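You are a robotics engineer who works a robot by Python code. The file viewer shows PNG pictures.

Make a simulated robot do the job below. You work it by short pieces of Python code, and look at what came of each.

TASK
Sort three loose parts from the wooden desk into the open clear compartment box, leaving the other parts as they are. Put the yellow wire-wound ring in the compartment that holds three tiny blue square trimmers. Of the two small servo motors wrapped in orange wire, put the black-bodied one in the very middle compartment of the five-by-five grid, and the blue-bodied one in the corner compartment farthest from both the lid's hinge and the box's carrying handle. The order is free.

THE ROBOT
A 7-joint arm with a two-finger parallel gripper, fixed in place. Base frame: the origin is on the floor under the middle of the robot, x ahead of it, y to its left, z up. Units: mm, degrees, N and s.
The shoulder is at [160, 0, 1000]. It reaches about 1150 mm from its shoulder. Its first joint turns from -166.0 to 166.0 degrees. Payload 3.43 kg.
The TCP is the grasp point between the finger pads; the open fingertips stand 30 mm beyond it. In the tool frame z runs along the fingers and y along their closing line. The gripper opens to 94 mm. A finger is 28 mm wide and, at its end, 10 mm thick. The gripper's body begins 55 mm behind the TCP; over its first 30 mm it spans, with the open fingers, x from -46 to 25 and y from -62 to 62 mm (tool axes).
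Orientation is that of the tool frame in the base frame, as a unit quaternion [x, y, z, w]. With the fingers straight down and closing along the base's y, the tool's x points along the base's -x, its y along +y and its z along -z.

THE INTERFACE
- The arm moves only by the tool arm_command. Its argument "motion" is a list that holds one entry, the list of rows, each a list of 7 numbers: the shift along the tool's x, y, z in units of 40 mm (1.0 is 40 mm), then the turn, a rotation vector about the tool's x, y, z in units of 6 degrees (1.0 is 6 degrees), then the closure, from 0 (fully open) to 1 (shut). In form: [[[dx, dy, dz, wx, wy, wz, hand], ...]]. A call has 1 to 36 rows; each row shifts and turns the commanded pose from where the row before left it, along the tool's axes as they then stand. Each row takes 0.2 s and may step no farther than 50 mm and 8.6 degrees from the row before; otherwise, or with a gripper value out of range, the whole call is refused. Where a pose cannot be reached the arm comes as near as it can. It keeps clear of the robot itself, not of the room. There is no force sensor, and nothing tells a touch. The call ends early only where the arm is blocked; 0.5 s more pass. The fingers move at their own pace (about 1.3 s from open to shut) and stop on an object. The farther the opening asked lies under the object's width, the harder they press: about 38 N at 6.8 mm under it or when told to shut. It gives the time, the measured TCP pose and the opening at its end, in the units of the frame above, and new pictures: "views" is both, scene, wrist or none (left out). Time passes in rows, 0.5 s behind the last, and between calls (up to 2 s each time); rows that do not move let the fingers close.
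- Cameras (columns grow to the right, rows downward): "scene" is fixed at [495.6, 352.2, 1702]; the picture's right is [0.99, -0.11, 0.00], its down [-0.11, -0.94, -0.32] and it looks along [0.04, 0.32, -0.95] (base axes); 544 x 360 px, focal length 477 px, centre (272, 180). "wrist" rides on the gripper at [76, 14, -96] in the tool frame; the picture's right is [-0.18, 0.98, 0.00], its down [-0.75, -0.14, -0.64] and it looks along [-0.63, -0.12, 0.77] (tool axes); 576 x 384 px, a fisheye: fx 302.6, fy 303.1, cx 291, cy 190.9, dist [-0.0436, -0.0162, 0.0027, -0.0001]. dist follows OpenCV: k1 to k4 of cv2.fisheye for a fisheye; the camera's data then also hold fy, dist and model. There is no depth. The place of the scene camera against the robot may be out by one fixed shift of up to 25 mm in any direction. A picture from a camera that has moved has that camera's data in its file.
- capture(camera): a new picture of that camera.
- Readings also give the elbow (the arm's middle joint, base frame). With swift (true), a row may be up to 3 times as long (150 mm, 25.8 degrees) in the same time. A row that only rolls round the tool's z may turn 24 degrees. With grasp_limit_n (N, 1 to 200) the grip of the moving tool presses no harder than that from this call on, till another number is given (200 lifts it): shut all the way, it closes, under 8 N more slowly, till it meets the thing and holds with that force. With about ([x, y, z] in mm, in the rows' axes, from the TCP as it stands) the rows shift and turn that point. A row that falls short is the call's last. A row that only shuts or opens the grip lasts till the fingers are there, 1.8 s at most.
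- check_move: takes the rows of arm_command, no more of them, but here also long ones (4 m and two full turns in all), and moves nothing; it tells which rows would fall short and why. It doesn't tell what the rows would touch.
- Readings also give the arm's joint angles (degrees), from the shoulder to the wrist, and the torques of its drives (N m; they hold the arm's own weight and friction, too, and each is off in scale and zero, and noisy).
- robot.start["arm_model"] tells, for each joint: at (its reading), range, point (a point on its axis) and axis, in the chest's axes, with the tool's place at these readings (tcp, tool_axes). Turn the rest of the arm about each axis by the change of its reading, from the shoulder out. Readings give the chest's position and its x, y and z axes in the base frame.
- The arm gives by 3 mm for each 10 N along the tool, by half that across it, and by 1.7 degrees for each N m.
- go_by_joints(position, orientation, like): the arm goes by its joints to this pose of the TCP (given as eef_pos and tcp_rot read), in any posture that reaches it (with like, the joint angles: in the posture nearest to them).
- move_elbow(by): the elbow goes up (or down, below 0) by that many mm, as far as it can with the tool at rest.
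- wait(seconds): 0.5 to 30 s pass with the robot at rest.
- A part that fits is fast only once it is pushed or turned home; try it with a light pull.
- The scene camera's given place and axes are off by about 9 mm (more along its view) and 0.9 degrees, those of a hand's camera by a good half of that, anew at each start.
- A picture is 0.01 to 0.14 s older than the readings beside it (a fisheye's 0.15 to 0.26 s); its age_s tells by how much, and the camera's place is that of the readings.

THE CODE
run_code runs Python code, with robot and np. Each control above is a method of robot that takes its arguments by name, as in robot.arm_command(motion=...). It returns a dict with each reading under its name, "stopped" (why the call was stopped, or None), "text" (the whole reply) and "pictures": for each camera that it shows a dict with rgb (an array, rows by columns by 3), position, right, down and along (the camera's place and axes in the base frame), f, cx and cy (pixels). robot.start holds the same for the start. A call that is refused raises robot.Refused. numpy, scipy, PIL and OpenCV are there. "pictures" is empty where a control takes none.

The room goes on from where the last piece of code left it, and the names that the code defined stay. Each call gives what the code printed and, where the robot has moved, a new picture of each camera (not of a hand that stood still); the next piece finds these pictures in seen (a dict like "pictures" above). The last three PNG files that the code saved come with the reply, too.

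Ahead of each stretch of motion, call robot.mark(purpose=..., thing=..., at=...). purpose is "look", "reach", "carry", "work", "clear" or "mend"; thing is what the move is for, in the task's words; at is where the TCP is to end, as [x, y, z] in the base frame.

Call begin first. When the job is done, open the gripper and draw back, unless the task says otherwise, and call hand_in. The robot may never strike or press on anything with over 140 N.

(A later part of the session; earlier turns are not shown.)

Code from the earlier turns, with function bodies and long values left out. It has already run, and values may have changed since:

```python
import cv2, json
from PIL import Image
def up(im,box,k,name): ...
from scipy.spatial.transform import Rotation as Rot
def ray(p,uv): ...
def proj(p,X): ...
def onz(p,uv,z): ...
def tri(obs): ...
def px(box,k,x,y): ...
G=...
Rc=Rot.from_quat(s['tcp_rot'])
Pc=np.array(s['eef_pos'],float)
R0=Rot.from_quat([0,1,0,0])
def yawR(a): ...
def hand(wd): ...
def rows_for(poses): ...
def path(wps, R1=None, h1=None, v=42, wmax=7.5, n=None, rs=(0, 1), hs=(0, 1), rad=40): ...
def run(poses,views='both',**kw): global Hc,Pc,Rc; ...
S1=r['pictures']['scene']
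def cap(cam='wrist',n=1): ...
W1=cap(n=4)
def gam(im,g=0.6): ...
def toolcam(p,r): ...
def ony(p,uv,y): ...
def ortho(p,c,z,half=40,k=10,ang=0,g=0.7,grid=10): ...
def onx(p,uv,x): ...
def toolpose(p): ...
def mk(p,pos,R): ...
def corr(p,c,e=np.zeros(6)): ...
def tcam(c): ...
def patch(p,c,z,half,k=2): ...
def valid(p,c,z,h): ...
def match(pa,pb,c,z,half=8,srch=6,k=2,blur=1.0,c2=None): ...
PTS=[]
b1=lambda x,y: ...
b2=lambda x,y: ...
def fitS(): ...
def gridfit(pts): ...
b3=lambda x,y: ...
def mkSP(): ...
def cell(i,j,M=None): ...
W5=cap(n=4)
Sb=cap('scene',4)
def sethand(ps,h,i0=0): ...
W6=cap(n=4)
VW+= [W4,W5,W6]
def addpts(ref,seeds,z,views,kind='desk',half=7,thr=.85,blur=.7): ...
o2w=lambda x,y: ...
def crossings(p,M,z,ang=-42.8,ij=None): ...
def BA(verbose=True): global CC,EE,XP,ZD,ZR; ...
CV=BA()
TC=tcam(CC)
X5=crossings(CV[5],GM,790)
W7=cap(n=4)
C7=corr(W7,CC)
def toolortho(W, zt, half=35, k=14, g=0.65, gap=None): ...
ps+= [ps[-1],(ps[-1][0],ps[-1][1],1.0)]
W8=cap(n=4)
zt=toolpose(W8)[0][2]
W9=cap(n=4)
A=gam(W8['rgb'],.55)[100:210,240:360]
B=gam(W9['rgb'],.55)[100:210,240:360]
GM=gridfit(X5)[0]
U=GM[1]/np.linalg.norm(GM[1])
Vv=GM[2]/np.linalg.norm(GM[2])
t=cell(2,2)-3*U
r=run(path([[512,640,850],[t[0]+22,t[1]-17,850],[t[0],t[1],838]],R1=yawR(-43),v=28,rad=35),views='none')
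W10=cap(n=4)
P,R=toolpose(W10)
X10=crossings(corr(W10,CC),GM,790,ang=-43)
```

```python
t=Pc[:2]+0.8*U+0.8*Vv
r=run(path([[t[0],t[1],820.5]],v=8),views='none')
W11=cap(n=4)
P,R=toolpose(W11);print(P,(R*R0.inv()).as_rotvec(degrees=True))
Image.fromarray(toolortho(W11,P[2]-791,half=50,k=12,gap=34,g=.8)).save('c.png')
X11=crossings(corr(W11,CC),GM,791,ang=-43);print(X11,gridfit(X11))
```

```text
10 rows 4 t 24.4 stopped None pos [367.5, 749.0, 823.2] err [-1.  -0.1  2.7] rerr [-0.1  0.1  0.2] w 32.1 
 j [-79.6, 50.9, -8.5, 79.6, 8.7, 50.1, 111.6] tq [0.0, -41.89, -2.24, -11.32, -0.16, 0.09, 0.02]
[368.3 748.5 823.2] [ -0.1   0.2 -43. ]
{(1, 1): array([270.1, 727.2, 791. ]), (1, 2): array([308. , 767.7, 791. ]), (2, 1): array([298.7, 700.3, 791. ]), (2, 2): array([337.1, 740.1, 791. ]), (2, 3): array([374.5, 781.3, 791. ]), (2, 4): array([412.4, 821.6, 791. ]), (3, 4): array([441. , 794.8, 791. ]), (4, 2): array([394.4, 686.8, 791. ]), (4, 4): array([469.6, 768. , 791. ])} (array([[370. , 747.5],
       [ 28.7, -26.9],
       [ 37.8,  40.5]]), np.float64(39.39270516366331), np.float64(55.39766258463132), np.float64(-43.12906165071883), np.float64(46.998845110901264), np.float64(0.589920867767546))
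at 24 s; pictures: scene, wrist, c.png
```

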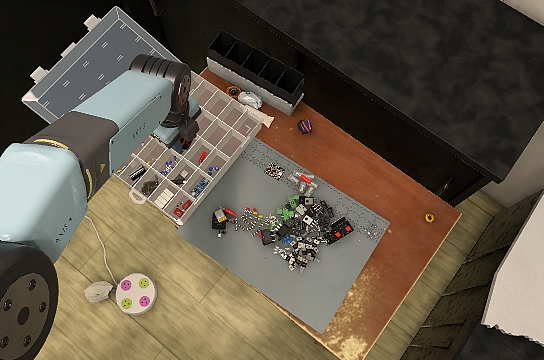

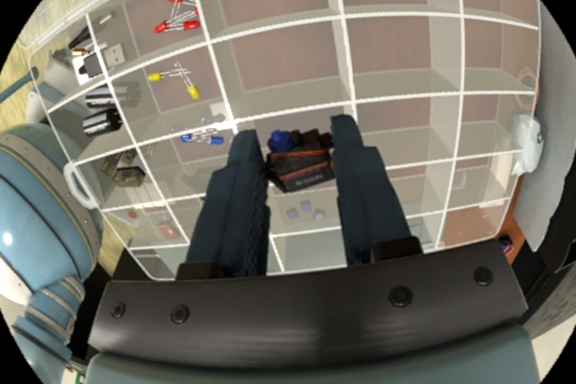

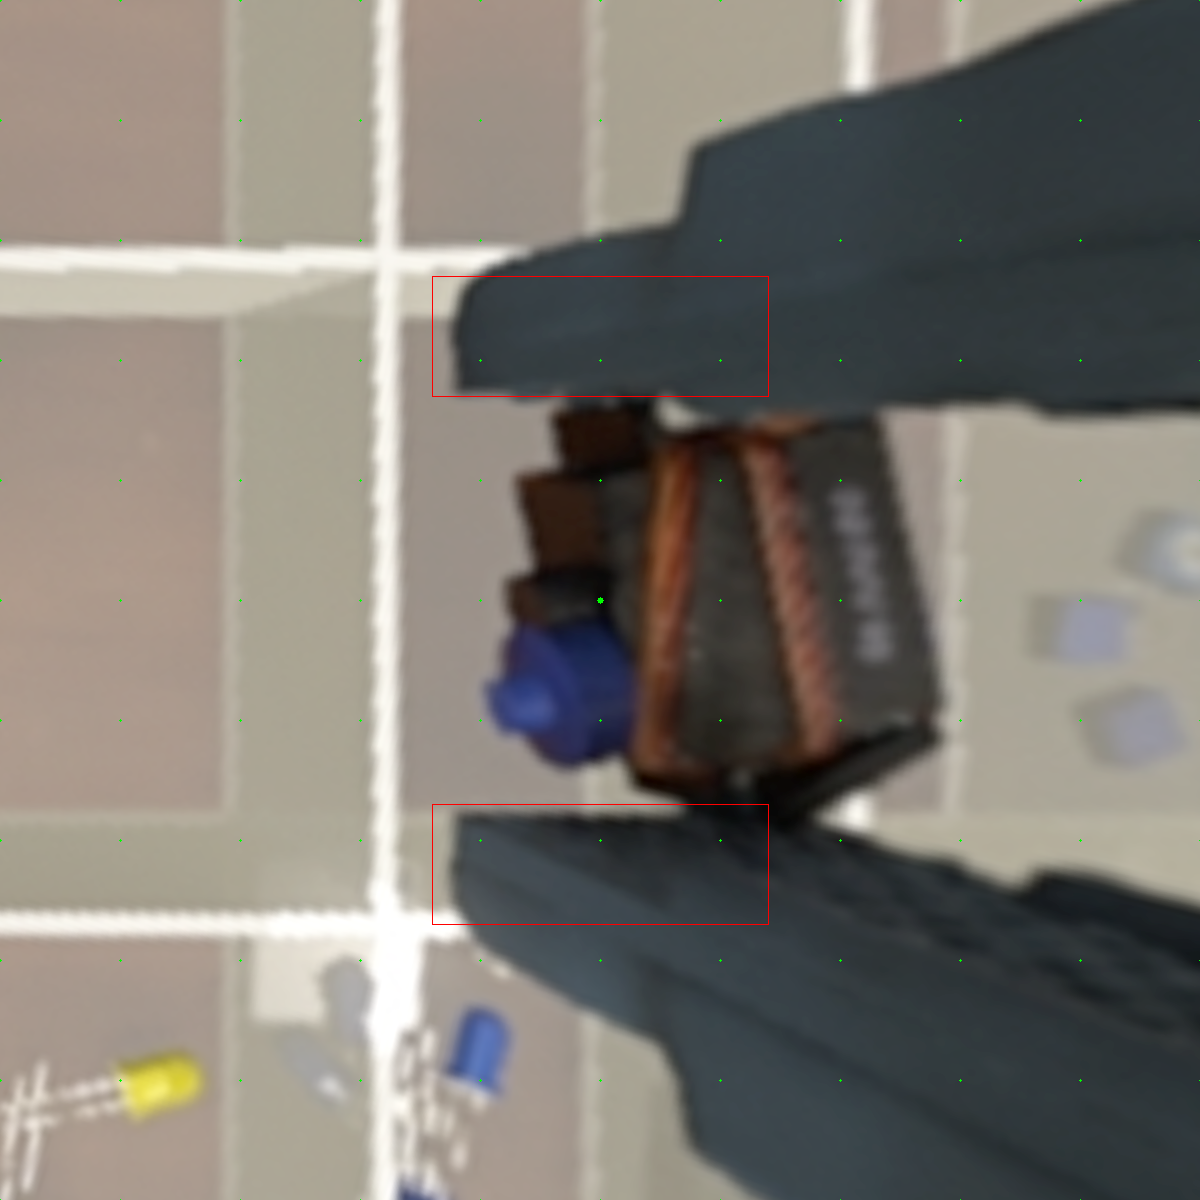

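```python
robot.mark(purpose='clear',thing='black-bodied servo motor',at=[368.5,749,821])
r=run([(Pc,Rc,hand(44))],views='none')
W12=cap(n=4)
up(gam(W12['rgb'],.8),(180,40,420,220),6,'b.png')
SP=mkSP()
for k,v in G.items():
    if 0<k[0]<5: SP.append((px((90,55),6,*v),np.r_[GM[0]+(k[0]-2.5)*GM[1]+(k[1]-2.5)*GM[2],790.5]))
SC=fitS()
def withcam(p,C): return dict(p)|{k:C[k] for k in('position','right','down','along')}
o=[ortho(p,[622,768],z,half=35,k=8,g=.55) for p,z in ((withcam(Sb,SC),762),(CV[6],762),(C7,762),(corr(W9,CC),762),(corr(W8,CC),762),(CV[5],762))]
Image.fromarray(np.vstack([np.hstack(o[:3]),np.hstack(o[3:])])).save('c.png')
```

```text
11 rows 1 t 25.2 stopped None pos [367.4, 749.8, 823.7] err [-1.1  0.7  3.2] rerr [-0.1  0.1  0.2] w 44.1 
 j [-79.6, 51.0, -8.5, 79.6, 8.8, 50.1, 111.7] tq [-0.22, -41.91, -2.79, -11.0, -0.16, 0.07, -0.03]
[ -2.3 -16.   -7.1  -0.1  -0.6  -0.2] [-0.6 -0.2 -0.  -0.5  0.3  0.  -0.1  0.  -0.5  0.7 -0.1 -0.2  0.2 -0.1  0.6 -0.7 -0.3  0.1  0.  -0.6 -0.9  0.2 -0.2 -0.2 -0.1 -0.1 -0.3  0.2 -0.5
  0.   0.2 -0.1 -0.1  0.1  0.3  0.4  0.1 -0.  -0.   0.   0.   0.3 -0.   0.5  0.3 -0.2  0.5 -0.1  0.5  0.   0.9  0.3]
at 25 s; pictures: scene, wrist, b.png, c.png
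```

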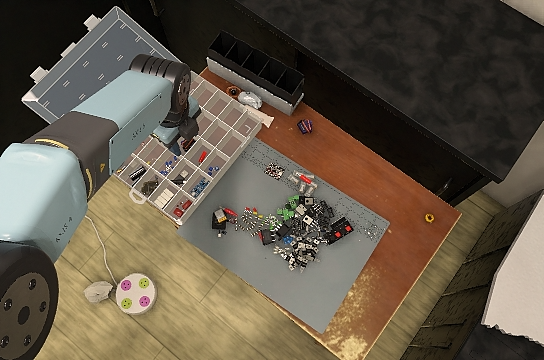

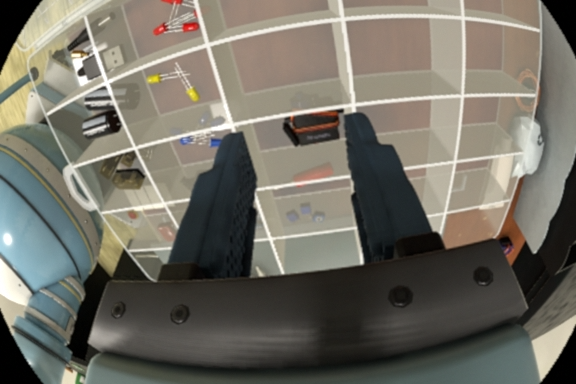

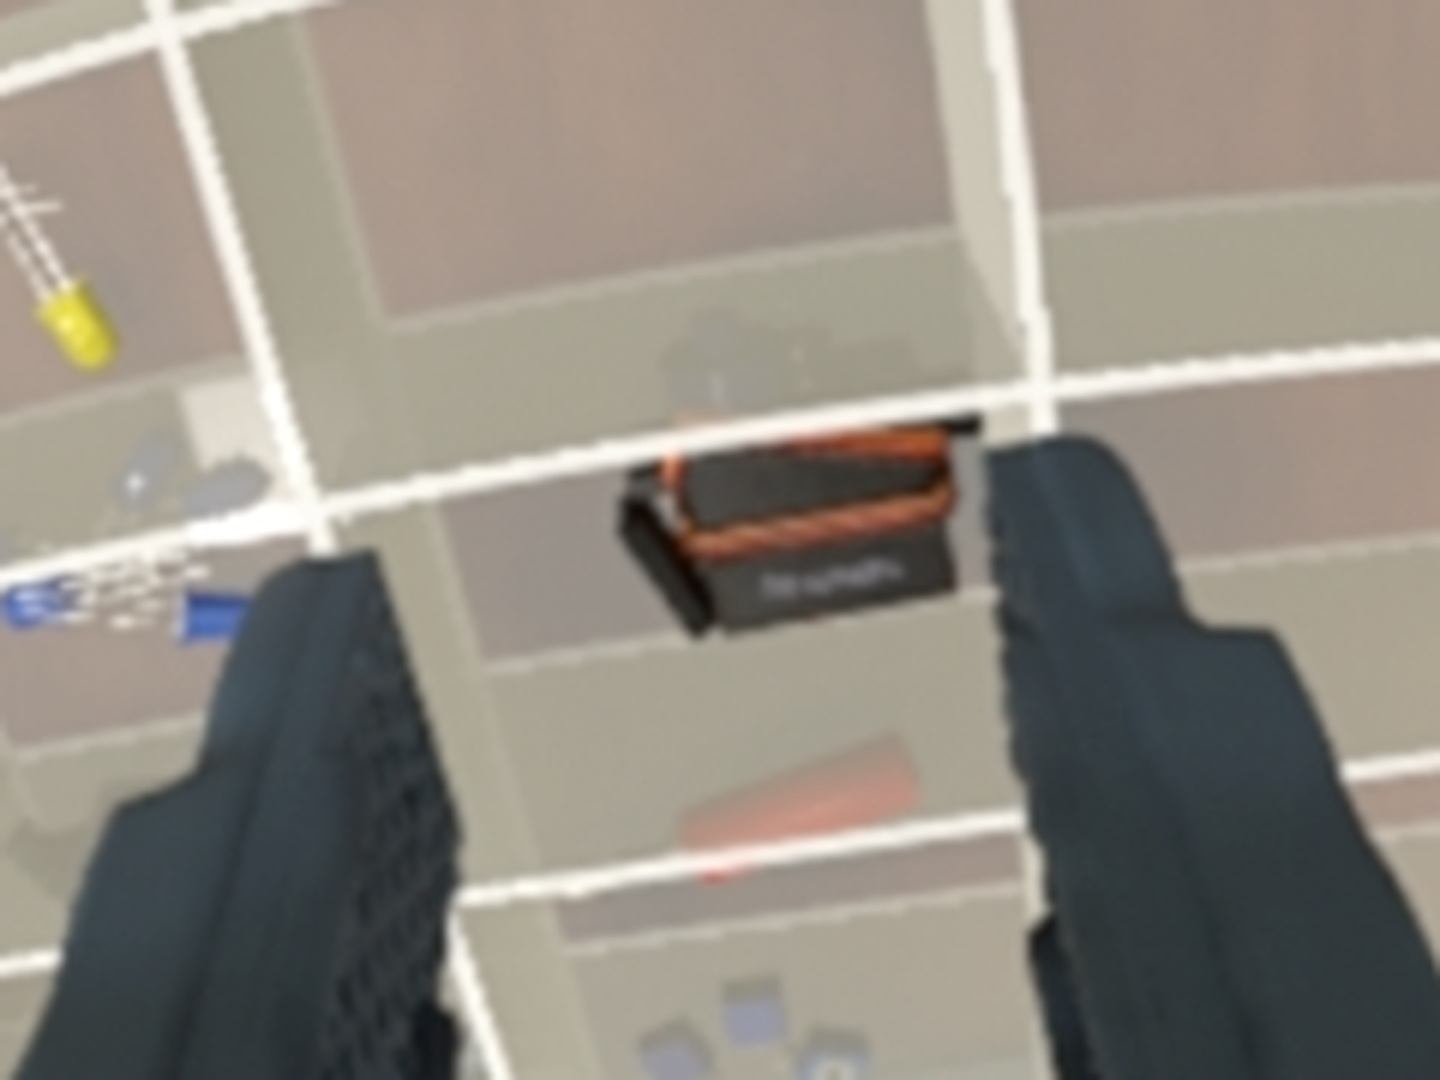

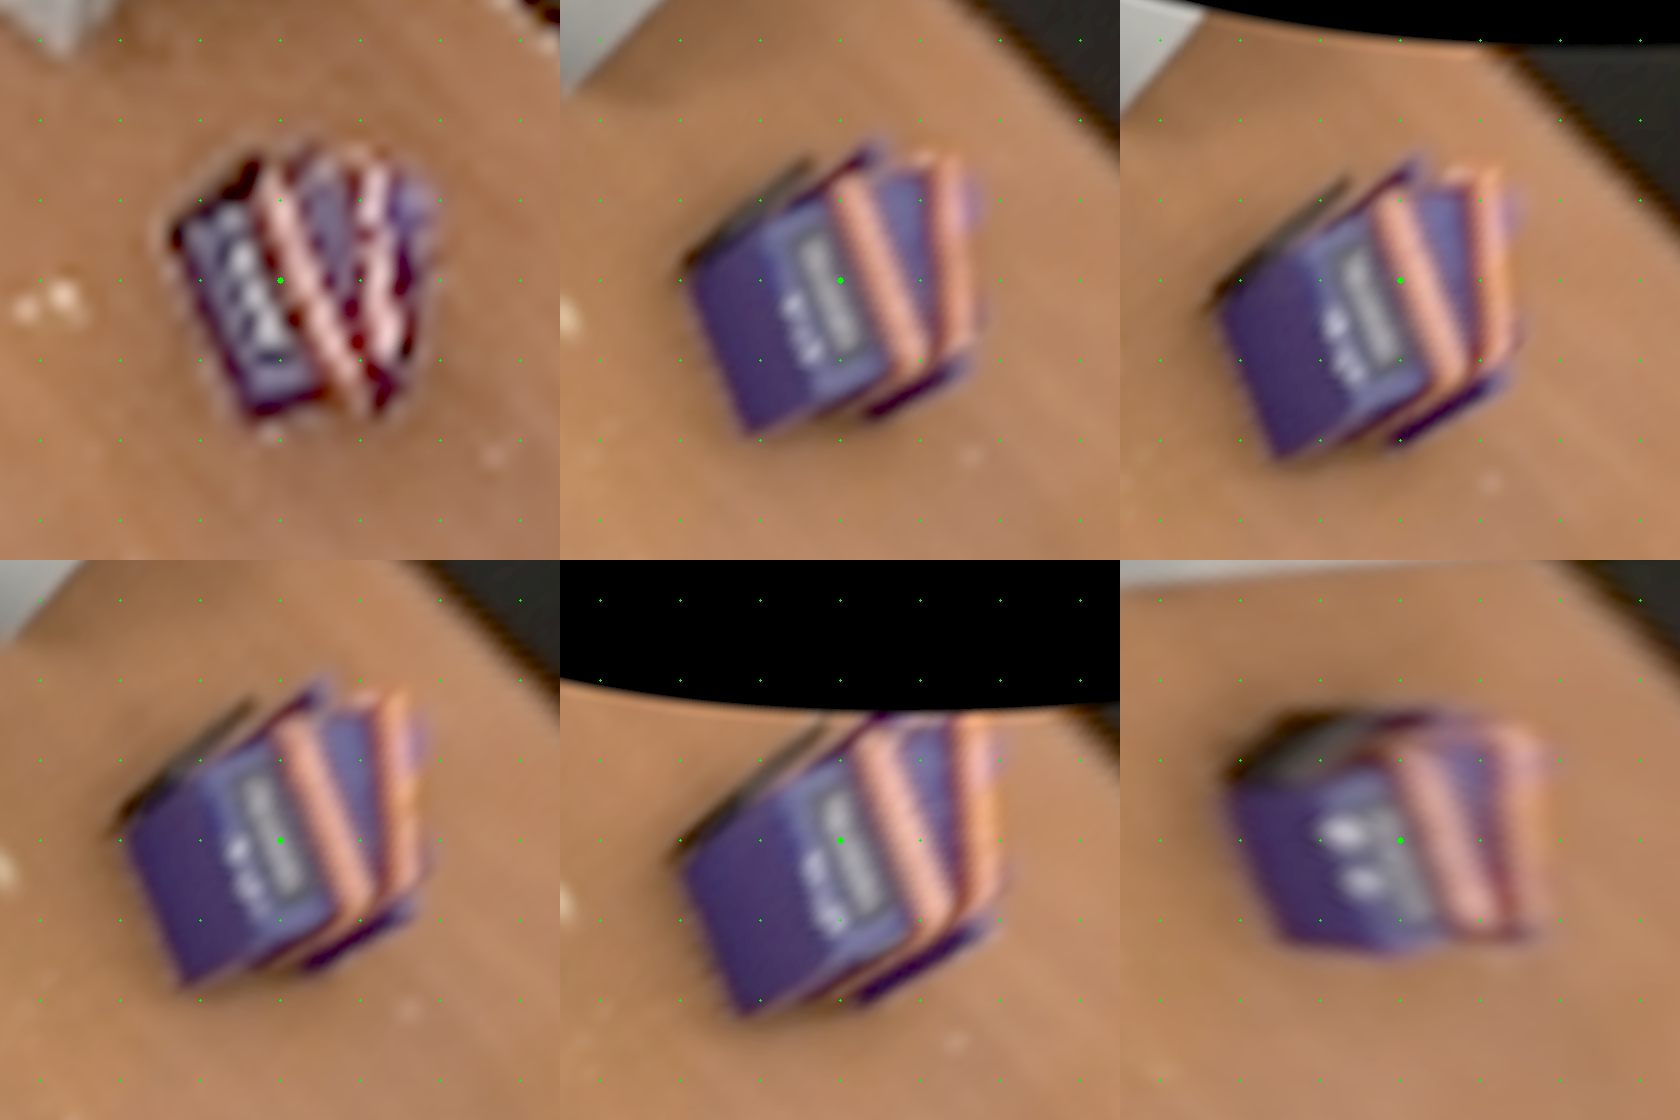

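```python
up(gam(Sb['rgb'],.45),(190,10,340,140),9,'a.png')
up(gam(W5['rgb'],.45),(456,40,576,300),5,'b.png')
Image.fromarray(np.hstack([gam(W['rgb'],.45)[:300,440:] for W in (W6,W9,W10,W12)])).resize((136*4*3,900),Image.LANCZOS).save('c.png')
```

```text
at 25 s; pictures: a.png, b.png, c.png
```

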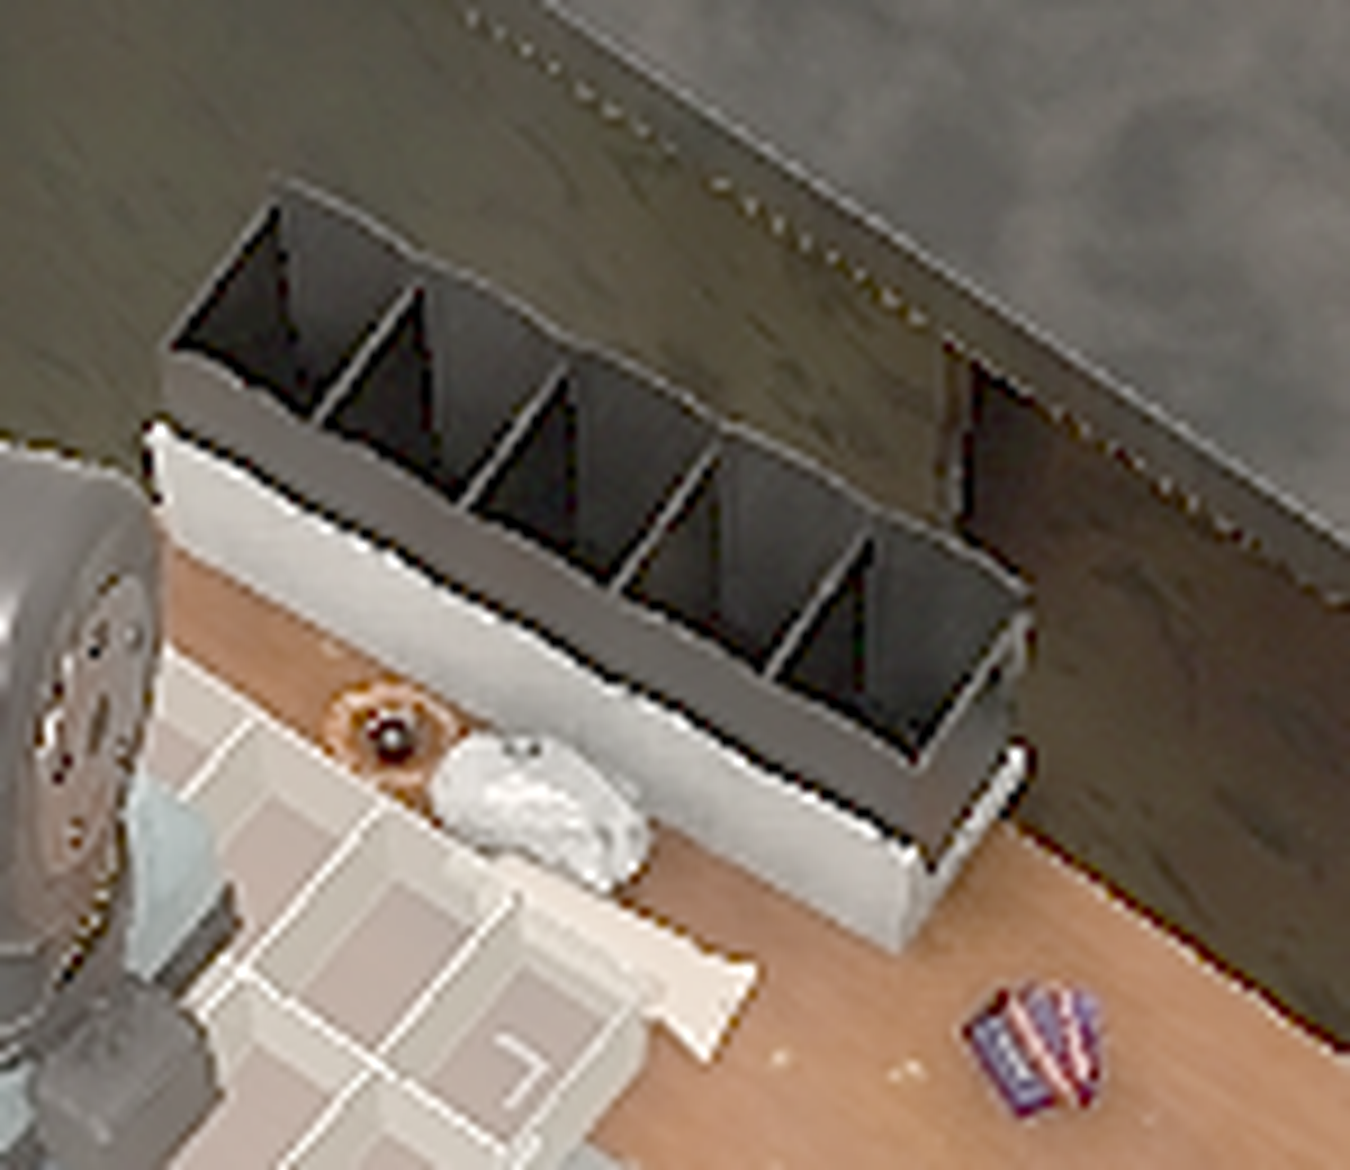

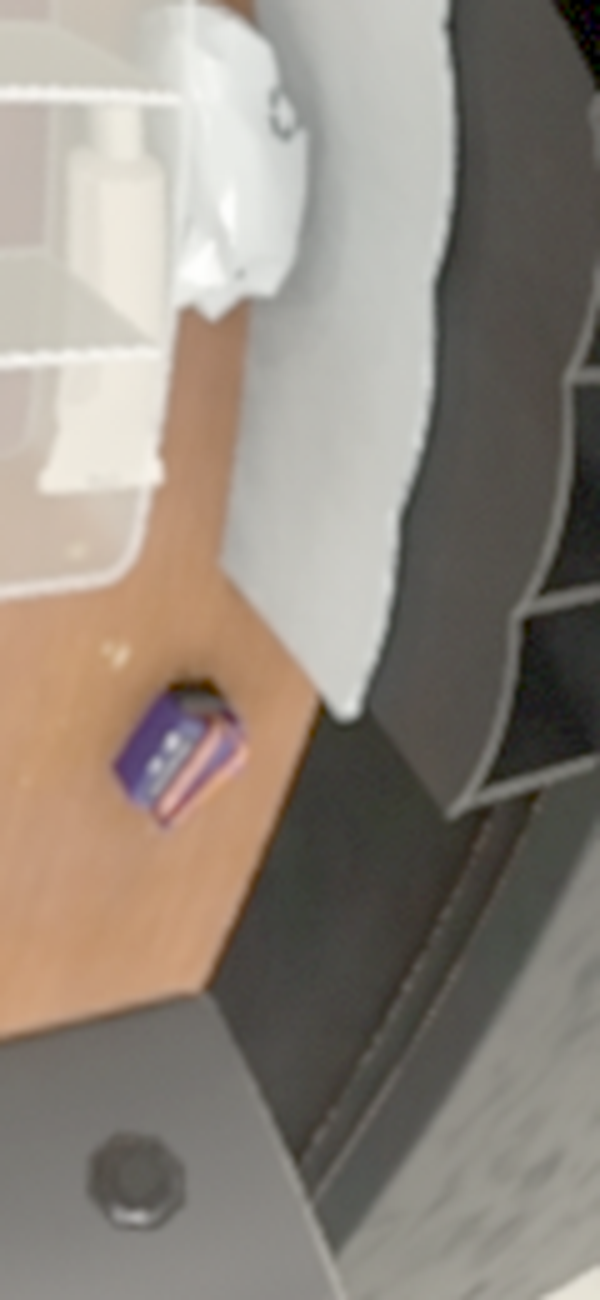

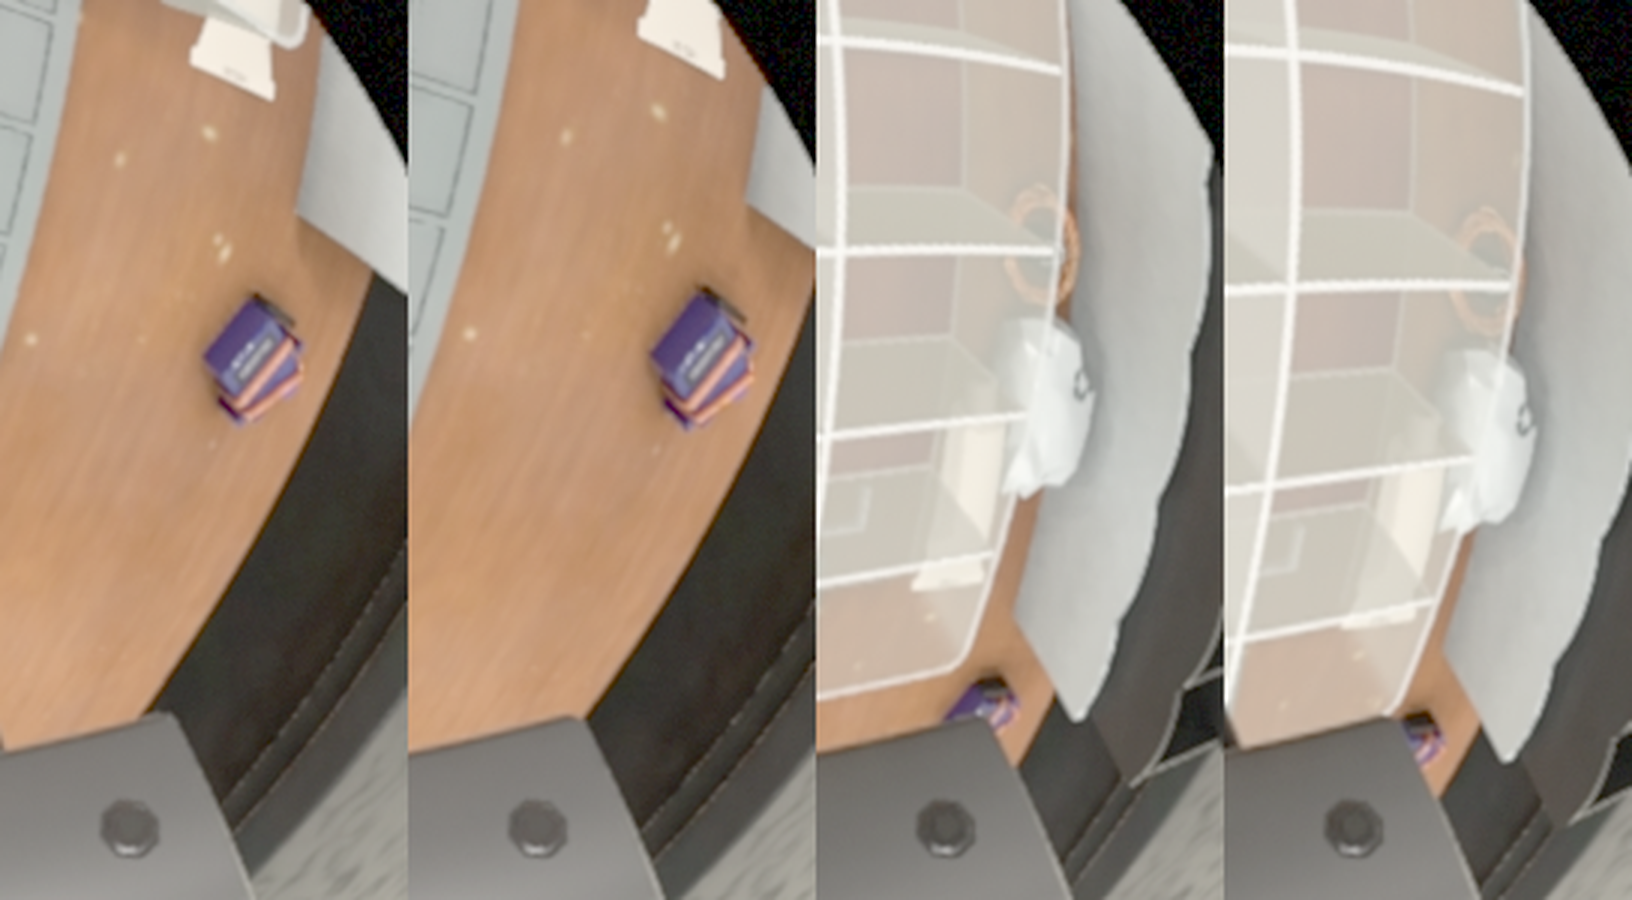

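```python
sa=lambda x,y:px((190,10),9,x,y);wb=lambda x,y:px((456,40),5,x,y)
for n,a,b in [('base',(900,955),(220,563)),('white top',(908,848),(343,722)),('black top',(918,768),(448,820)),('div1',(768,680),(515,612)),('div2',(612,597),(566,377))]:
    print(n,tri([(SC,sa(*a)),(CV[5],wb(*b))]))
for z in (835,845): print('far corner',onz(SC,sa(1030,600),z),onz(SC,sa(1030,585),z+8),'other end',onz(SC,sa(168,348),z))
for z in (850,880,900,920): print(z,'counter',onz(SC,sa(545,0),z),onz(SC,sa(1350,545),z),'| wrist',onz(CV[5],wb(600,820),z),onz(CV[5],wb(340,1250),z), 'corner',onz(SC,px((0,0),3,1507,540),z))
# hand and camera outline from the scene picture of the first hover
S1c=withcam(S1,SC)
def drawtool(S,P,R,pts,box,k,name):
    im_=np.array(Image.fromarray(gam(S['rgb'],.6)).crop(box).resize(((box[2]-box[0])*k,(box[3]-box[1])*k),Image.LANCZOS))
    for pl,col in pts:
        uv=(proj(SC,P+R.apply(np.array(pl,float)))+.5-box[:2])*k
        cv2.polylines(im_,[uv.astype(np.int32)],True,col,1)
    Image.fromarray(im_).save(name)
rect=lambda x0,x1,y,z:[[x0,-y,z],[x1,-y,z],[x1,y,z],[x0,y,z]]
Sn=cap('scene',4);P,R=toolpose(W12)
pts=[(rect(-46,25,62,-55),(255,0,0)),(rect(-46,25,62,-85),(255,255,0)),([[76,14,-96],[0,0,-96],[0,0,30]],(0,255,0))]
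drawtool(Sn,P,R,pts,(120,40,240,170),9,'a.png')
P,R=toolpose(W1);drawtool(S1,P,R,pts,(350,160,520,290),8,'b.png')
```

```text
base (array([596.8, 801.3, 750.2]), [0.3, 0.3])
white top (array([596.2, 801.8, 801.8]), [1.5, 1.5])
black top (array([597.9, 807. , 832. ]), [0.5, 0.5])
div1 (array([567.1, 835. , 829.7]), [0.1, 0.1])
div2 (array([533.9, 860.8, 829.9]), [0.2, 0.2])
far corner [628.8 846.1 835. ] [628.1 845.2 843. ] other end [437.6 935.1 835. ]
far corner [627.3 840.1 845. ] [626.5 839.2 853. ] other end [438.3 928.1 845. ]
850 counter [ 534.5 1011.1  850. ] [700.6 843.3 850. ] | wrist [608.7 833.7 850. ] [701.8 742.  850. ] corner [966.8 575.4 850. ]
880 counter [533.  987.2 880. ] [693.2 825.3 880. ] | wrist [539.8 818.4 880. ] [607.9 751.5 880. ] corner [950.  566.9 880. ]
900 counter [532.1 971.2 900. ] [688.3 813.3 900. ] | wrist [493.9 808.2 900. ] [545.2 757.8 900. ] corner [938.8 561.2 900. ]
920 counter [531.1 955.2 920. ] [683.4 801.3 920. ] | wrist [448.  798.1 920. ] [482.6 764.1 920. ] corner [927.6 555.5 920. ]
at 25 s; pictures: a.png, b.png
```

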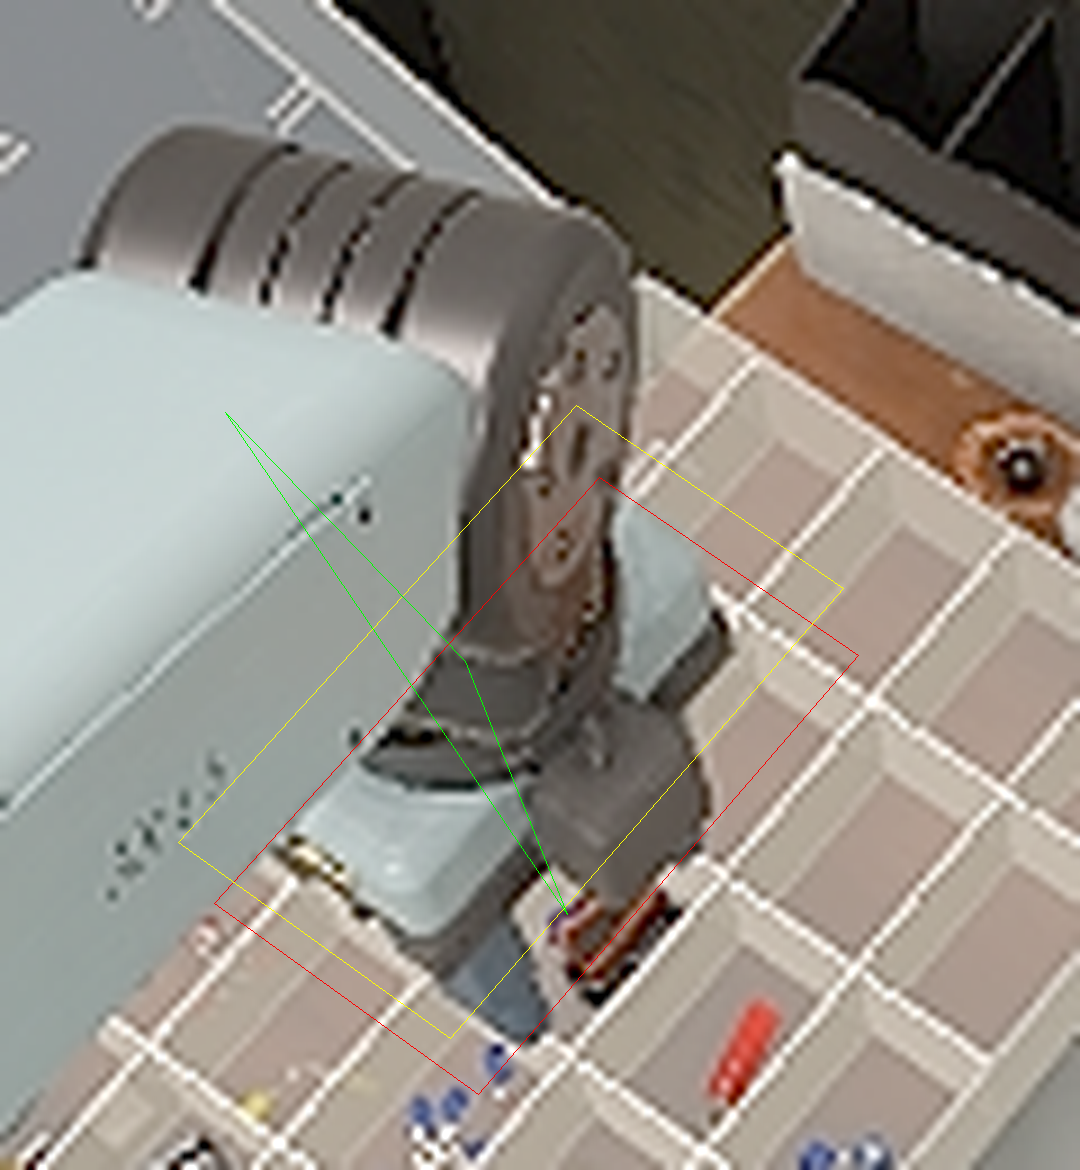

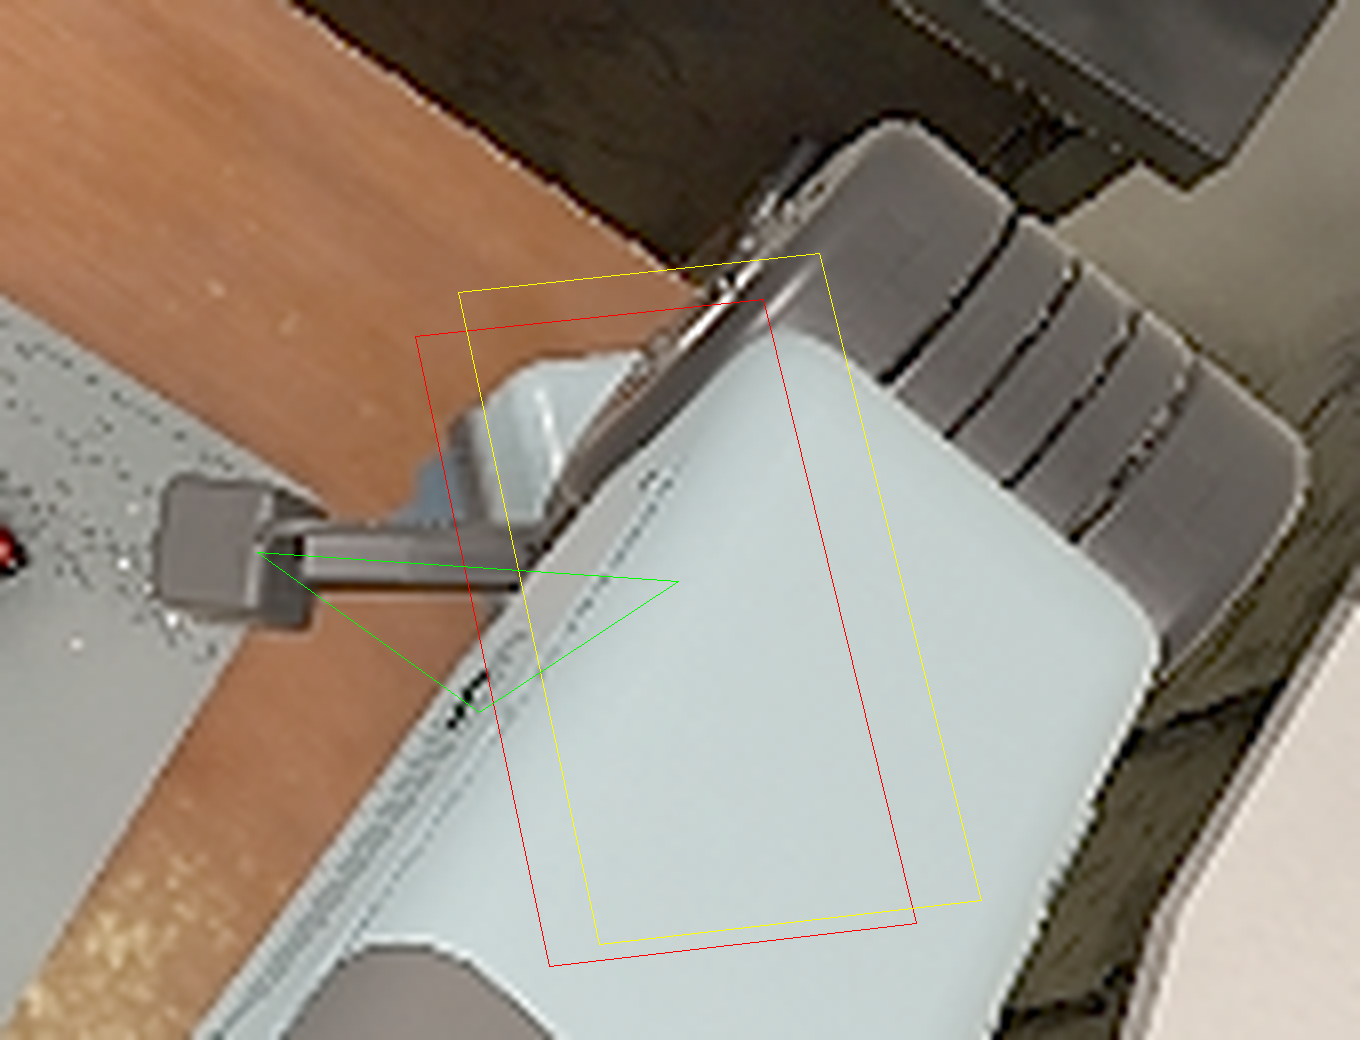

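```python
a3=lambda x,y:px((0,0),3,x,y)
for n,q in [('plate R',(1490,715)),('plate L',(330,845)),('plate R up',(1580,925)),('plate L up',(268,1025))]:
    print(n,[onx(TC,a3(*q),x) for x in (16,19,22)])
for n,q in [('blockR out',(1325,692)),('blockR in',(1210,718)),('blockR out2',(1355,738)),('blockL out',(470,797)),('blockL in',(575,792))]:
    print(n,[onx(TC,a3(*q),x) for x in (14,16,19)])
print('end wall',onz(CV[5],wb(448,820),832),onz(CV[5],wb(600,762),832),onz(SC,sa(1025,612),832))
print('white',onz(SC,sa(908,848),802),onz(SC,sa(1022,752),802))
def boxpts(x0,x1,y0,y1,z0,z1,st=2):
    g=np.stack(np.meshgrid(np.linspace(x0,x1,int((x1-x0)/st)+2),np.linspace(y0,y1,int((y1-y0)/st)+2),np.linspace(z0,z1,int((z1-z0)/st)+2)),-1).reshape(-1,3);return g
def handpts(gap):
    h=gap/2
    return {'finger':np.r_[boxpts(-14,14,h,h+10,0,30),boxpts(-14,14,h,h+15,-48,0)],'block':boxpts(-16,16,h,h+19,-55,-45),'body':boxpts(-22,22,-58,58,-85,-55,3),'spec':boxpts(-46,25,-62,62,-85,-55,3)}
e1=np.array([.783,-.622]);e2=np.array([.622,.783])
def sdbox(X,c,top):
    a=(X[:,:2]-c)@e1;b=-((X[:,:2]-c)@e2);z=X[:,2]-top
    q=np.c_[a,b,z];return np.linalg.norm(np.maximum(q,0),axis=1)+np.minimum(q.max(1),0)
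def clear(P,R,gap):
    return {k:round(float(min(sdbox(P+R.apply(v),np.array([598,807]),833).min(),sdbox(P+R.apply(v),np.array([597,801.3]),803).min())),1) for k,v in handpts(gap).items()}
def pose_lean(c,yaw,lean,ztip):
    R=yawR(yaw)*Rot.from_euler('y',lean,degrees=True)
    tip=np.r_[c,ztip+14*abs(np.sin(np.radians(lean)))]
    return tip-R.apply([0,0,30]),R
for yaw in (7,2,-3):
  for lean in (0,6,10):
    P,R=pose_lean([628,767],yaw,lean,752);print(yaw,lean,P,clear(P,R,42))
```

```text
plate R [array([ 16. ,  53. , -51.3]), array([ 19. ,  50.8, -53.4]), array([ 22. ,  48.6, -55.4])]
plate L [array([ 16. , -55.6, -51.1]), array([ 19. , -52.2, -53.2]), array([ 22. , -48.7, -55.3])]
plate R up [array([ 16. ,  52.8, -72.8]), array([ 19. ,  50.6, -73.8]), array([ 22. ,  48.4, -74.7])]
plate L up [array([ 16. , -56.1, -72.5]), array([ 19. , -52.6, -73.5]), array([ 22. , -49.1, -74.4])]
blockR out [array([ 14. ,  39.4, -43.3]), array([ 16. ,  38.4, -44.9]), array([ 19. ,  37. , -47.3])]
blockR in [array([ 14. ,  28.4, -43.8]), array([ 16. ,  27.8, -45.4]), array([ 19. ,  26.9, -47.8])]
blockR out2 [array([ 14. ,  40.4, -48.9]), array([ 16. ,  39.4, -50.3]), array([ 19. ,  37.9, -52.4])]
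blockL out [array([ 14. , -40.6, -43.7]), array([ 16. , -38.9, -45.3]), array([ 19. , -36.3, -47.6])]
blockL in [array([ 14. , -28.4, -43.7]), array([ 16. , -27.1, -45.3]), array([ 19. , -25.1, -47.7])]
end wall [597.5 806.6 832. ] [629.  845.7 832. ] [627.7 844.9 832. ]
white [596.6 803.3 802. ] [626.5 825.4 802. ]
7 0 [628. 767. 782.] {'finger': 10.1, 'block': 8.6, 'body': 4.0, 'spec': 4.0}
7 6 [631.1 767.4 783.3] {'finger': 12.4, 'block': 14.2, 'body': 7.0, 'spec': 6.5}
7 10 [633.2 767.6 784. ] {'finger': 13.8, 'block': 17.9, 'body': 9.2, 'spec': 8.6}
2 0 [628. 767. 782.] {'finger': 11.6, 'block': 10.2, 'body': 4.0, 'spec': 4.0}
2 6 [631.1 767.1 783.3] {'finger': 14.0, 'block': 16.3, 'body': 7.3, 'spec': 7.0}
2 10 [633.2 767.2 784. ] {'finger': 15.0, 'block': 20.3, 'body': 10.5, 'spec': 9.4}
-3 0 [628. 767. 782.] {'finger': 13.3, 'block': 12.1, 'body': 4.0, 'spec': 4.0}
-3 6 [631.1 766.8 783.3] {'finger': 15.9, 'block': 18.6, 'body': 8.4, 'spec': 7.5}
-3 10 [633.2 766.7 784. ] {'finger': 16.4, 'block': 22.9, 'body': 12.8, 'spec': 10.4}
at 25 s; pictures: none, as the robot has not moved
```

```python
def handpts(gap):
    h=gap/2
    return {'finger':np.r_[boxpts(-14,14,h,h+10,0,30),boxpts(-14,14,h,h+15,-48,0)],'block':boxpts(-16,16,h,h+16,-55,-44),'body':boxpts(-23,23,-51,51,-85,-55,3)}
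Pg,Rg=pose_lean([627,767],5,6,752)
ps=path([[372,748,862],[585,742,868],Pg+[0,-2,52]],R1=Rg,rs=(.1,.9),rad=45,v=36)
for p,r_,h in ps: print(p,clear(p,r_,46))
print(robot.check_move(motion=[rows_for(ps)])['text'])
robot.mark(purpose='reach',thing='blue-bodied servo motor',at=[float(v) for v in Pg])
r=run(ps,views='none')
W13=cap(n=4)
P,R=toolpose(W13);print(P,(R*Rc.inv()).as_rotvec(degrees=True))
C13=corr(W13,CC)
Image.fromarray(ortho(C13,[627,767],762.5,half=40,k=14,ang=5,g=.6)).save('c.png')
```

```text
[369.6 748.8 831.5] {'finger': 146.4, 'block': 153.5, 'body': 145.2}
[379.  748.1 851. ] {'finger': 144.6, 'block': 155.3, 'body': 149.0}
[409.3 747.  862.7] {'finger': 129.1, 'block': 144.4, 'body': 140.1}
[442.4 746.  864. ] {'finger': 109.1, 'block': 126.8, 'body': 123.4}
[475.5 745.1 864.9] {'finger': 89.8, 'block': 110.8, 'body': 109.1}
[508.6 744.2 865.8] {'finger': 70.0, 'block': 97.1, 'body': 97.9}
[541.7 743.2 866.7] {'finger': 50.8, 'block': 86.5, 'body': 90.5}
[574.5 745.3 863.5] {'finger': 31.3, 'block': 76.4, 'body': 84.0}
[604.5 753.1 852.4] {'finger': 21.3, 'block': 65.3, 'body': 74.5}
[621.9 761.  841.3] {'finger': 14.2, 'block': 55.1, 'body': 64.7}
[630.1 765.3 835.3] {'finger': 13.8, 'block': 50.4, 'body': 59.3}
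every row is in reach
12 rows 11 t 27.9 stopped None pos [629.8, 764.9, 837.6] err [-0.3 -0.4  2.3] rerr [ 0.  -0.  -0.3] w 44.1 
 j [-56.0, 68.2, 4.3, 40.8, 0.8, 74.6, 52.6] tq [-0.52, -49.61, -0.03, -12.78, -0.18, 0.05, 0.09]
[629.7 765.4 836.3] [ 0.1  0.  -0.1]
at 28 s; pictures: scene, wrist, c.png
```

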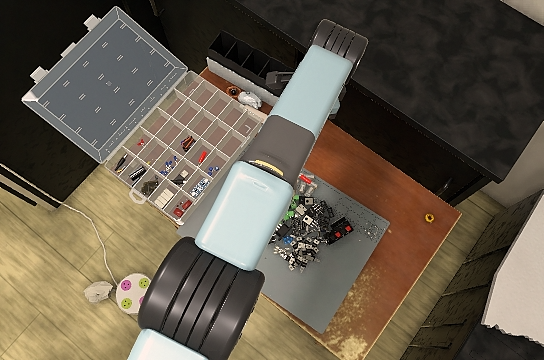

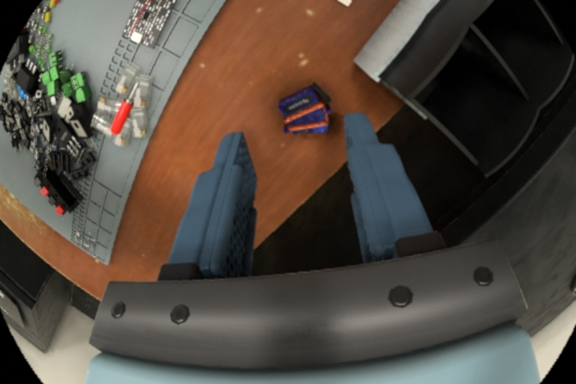

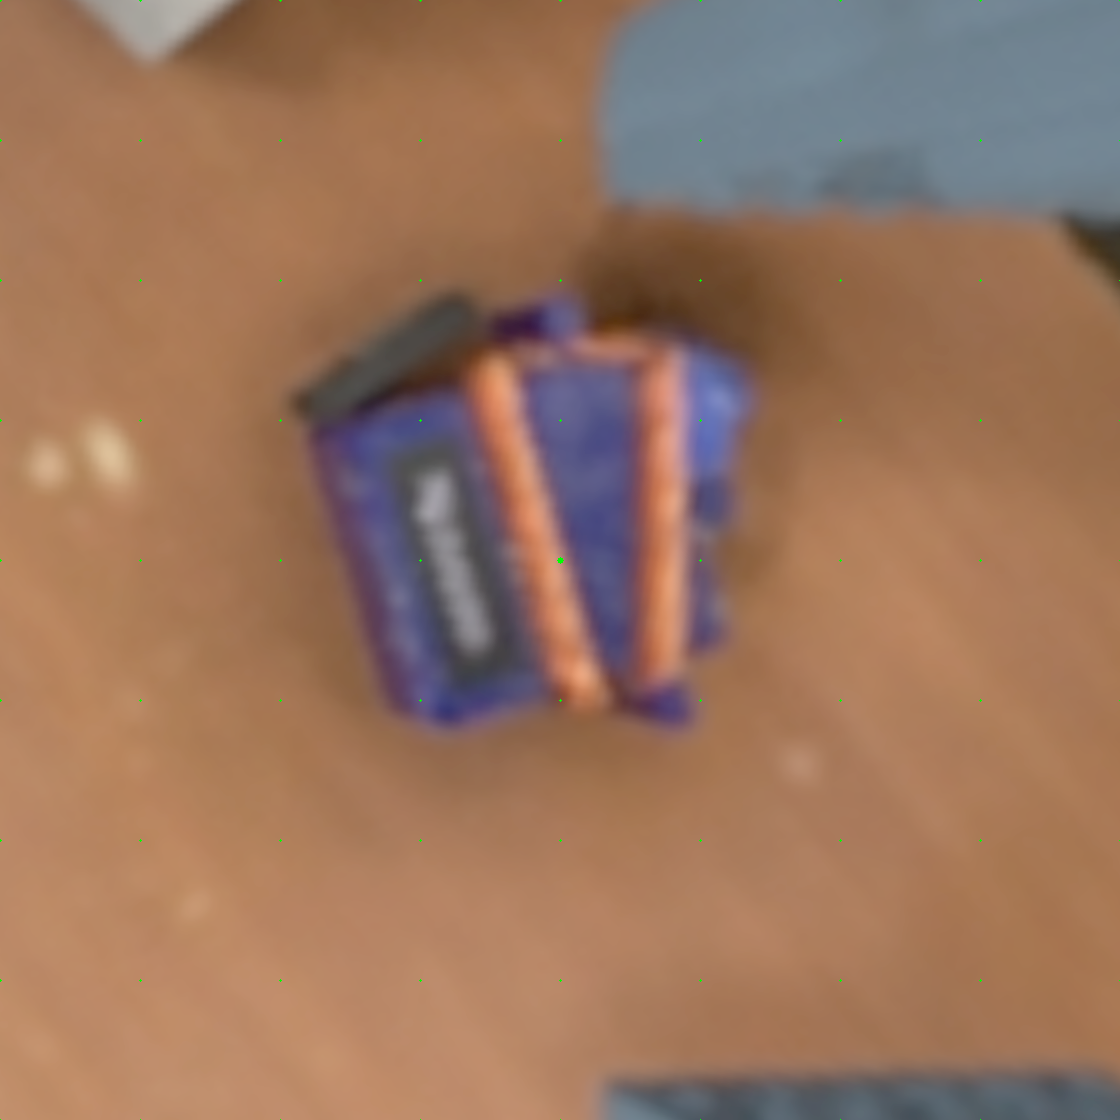

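```python
VW+=[W7,W9,W13,W10]
CV=[corr(VW[i],CC,EE[i] if i<len(EE) else np.zeros(6)) for i in range(len(VW))]
for (kind,ob),X in zip(PTS,XP):
    if any(i==6 for i,_ in ob):
        for v in (7,8,9):
            m=match(CV[6],CV[v],X,X[2],half=7,srch=5,blur=.7)
            if m: print(X,v,round(m[1],2),m[2])
            if m and m[1]>.88: ob.append((v,m[0]))
X10=crossings(CV[10],GM,790,ang=-43)
for k in X10:
    if k in X5: PTS.append(('rim',[(5,proj(corr(W5,CC,EE[5]),X5[k])[0]),(10,proj(CV[10],X10[k])[0])]))
PTS.append(('free',[(5,wb(220,563)),(9,proj(C13,[627+((150-560)*np.cos(np.radians(5))-(560-68)*np.sin(np.radians(5)))/14,767+((150-560)*np.sin(np.radians(5))+(560-68)*np.cos(np.radians(5)))/14,762.5])[0])]))
CV=BA();TC=tcam(CC);print(XP[-1])
up(gam(W13['rgb'],.5),(320,20,520,200),6,'a.png')
Image.fromarray(ortho(CV[9],[627,767],762.5,half=40,k=10,ang=5,g=.6)).save('c.png')
```

```text
[594.8 770.1 750.4] 7 0.99 [-2.1 -2. ]
[594.8 770.1 750.4] 8 0.99 [-0.1  2.1]
[594.8 770.1 750.4] 9 0.98 [-0.   1.2]
[559.4 747.5 750.4] 7 0.98 [-1.5 -1.6]
[559.4 747.5 750.4] 8 0.99 [-0.5  1.8]
[589.4 707.9 750.4] 7 0.94 [-1.6 -0.9]
[589.4 707.9 750.4] 8 0.97 [-0.1  1.4]
[589.4 707.9 750.4] 9 0.72 [-1.4 -0.8]
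[605.7 737.  750.4] 7 0.92 [-2.2 -1.5]
[605.7 737.  750.4] 8 0.89 [0.2 1.7]
[605.7 737.  750.4] 9 0.84 [0. 1.]
[527.7 677.5 754.3] 7 0.96 [-1.  -0.4]
[527.7 677.5 754.3] 8 0.96 [-0.9  1.1]
[570.2 677.4 754.8] 7 0.91 [-1.6 -0.5]
[570.2 677.4 754.8] 8 0.93 [-0.4  1. ]
[570.2 677.4 754.8] 9 0.77 [0.9 2.6]
cam [-3.09 -3.53  5.1   0.05  0.09 -0.06] sd [0.82 0.4  1.41 0.11 0.15 0.11] desk 750.2 1.3 rim 792.3 3.5 rms 0.47
[[ 0.04  0.27  0.04  0.03 -0.02  0.01]
 [ 0.74 -0.47  0.09  0.01 -0.07 -0.04]
 [ 0.22  0.74 -0.42  0.   -0.01 -0.02]
 [-0.74 -0.57  0.37  0.   -0.   -0.02]
 [ 0.15  0.45  0.26 -0.01  0.02  0.01]
 [-0.09 -0.25 -0.21  0.04  0.04  0.04]
 [-2.71 -0.2  -0.12  0.    0.02  0.03]
 [-0.25  0.3   1.85  0.08 -0.02  0.  ]
 [ 0.68 -0.7  -1.1  -0.11  0.02 -0.02]
 [-0.68 -0.68  0.04 -0.01 -0.01  0.  ]
 [-0.08 -0.68 -0.24  0.01  0.01  0.02]]
[596.  801.3 750. ]
at 28 s; pictures: a.png, c.png
```

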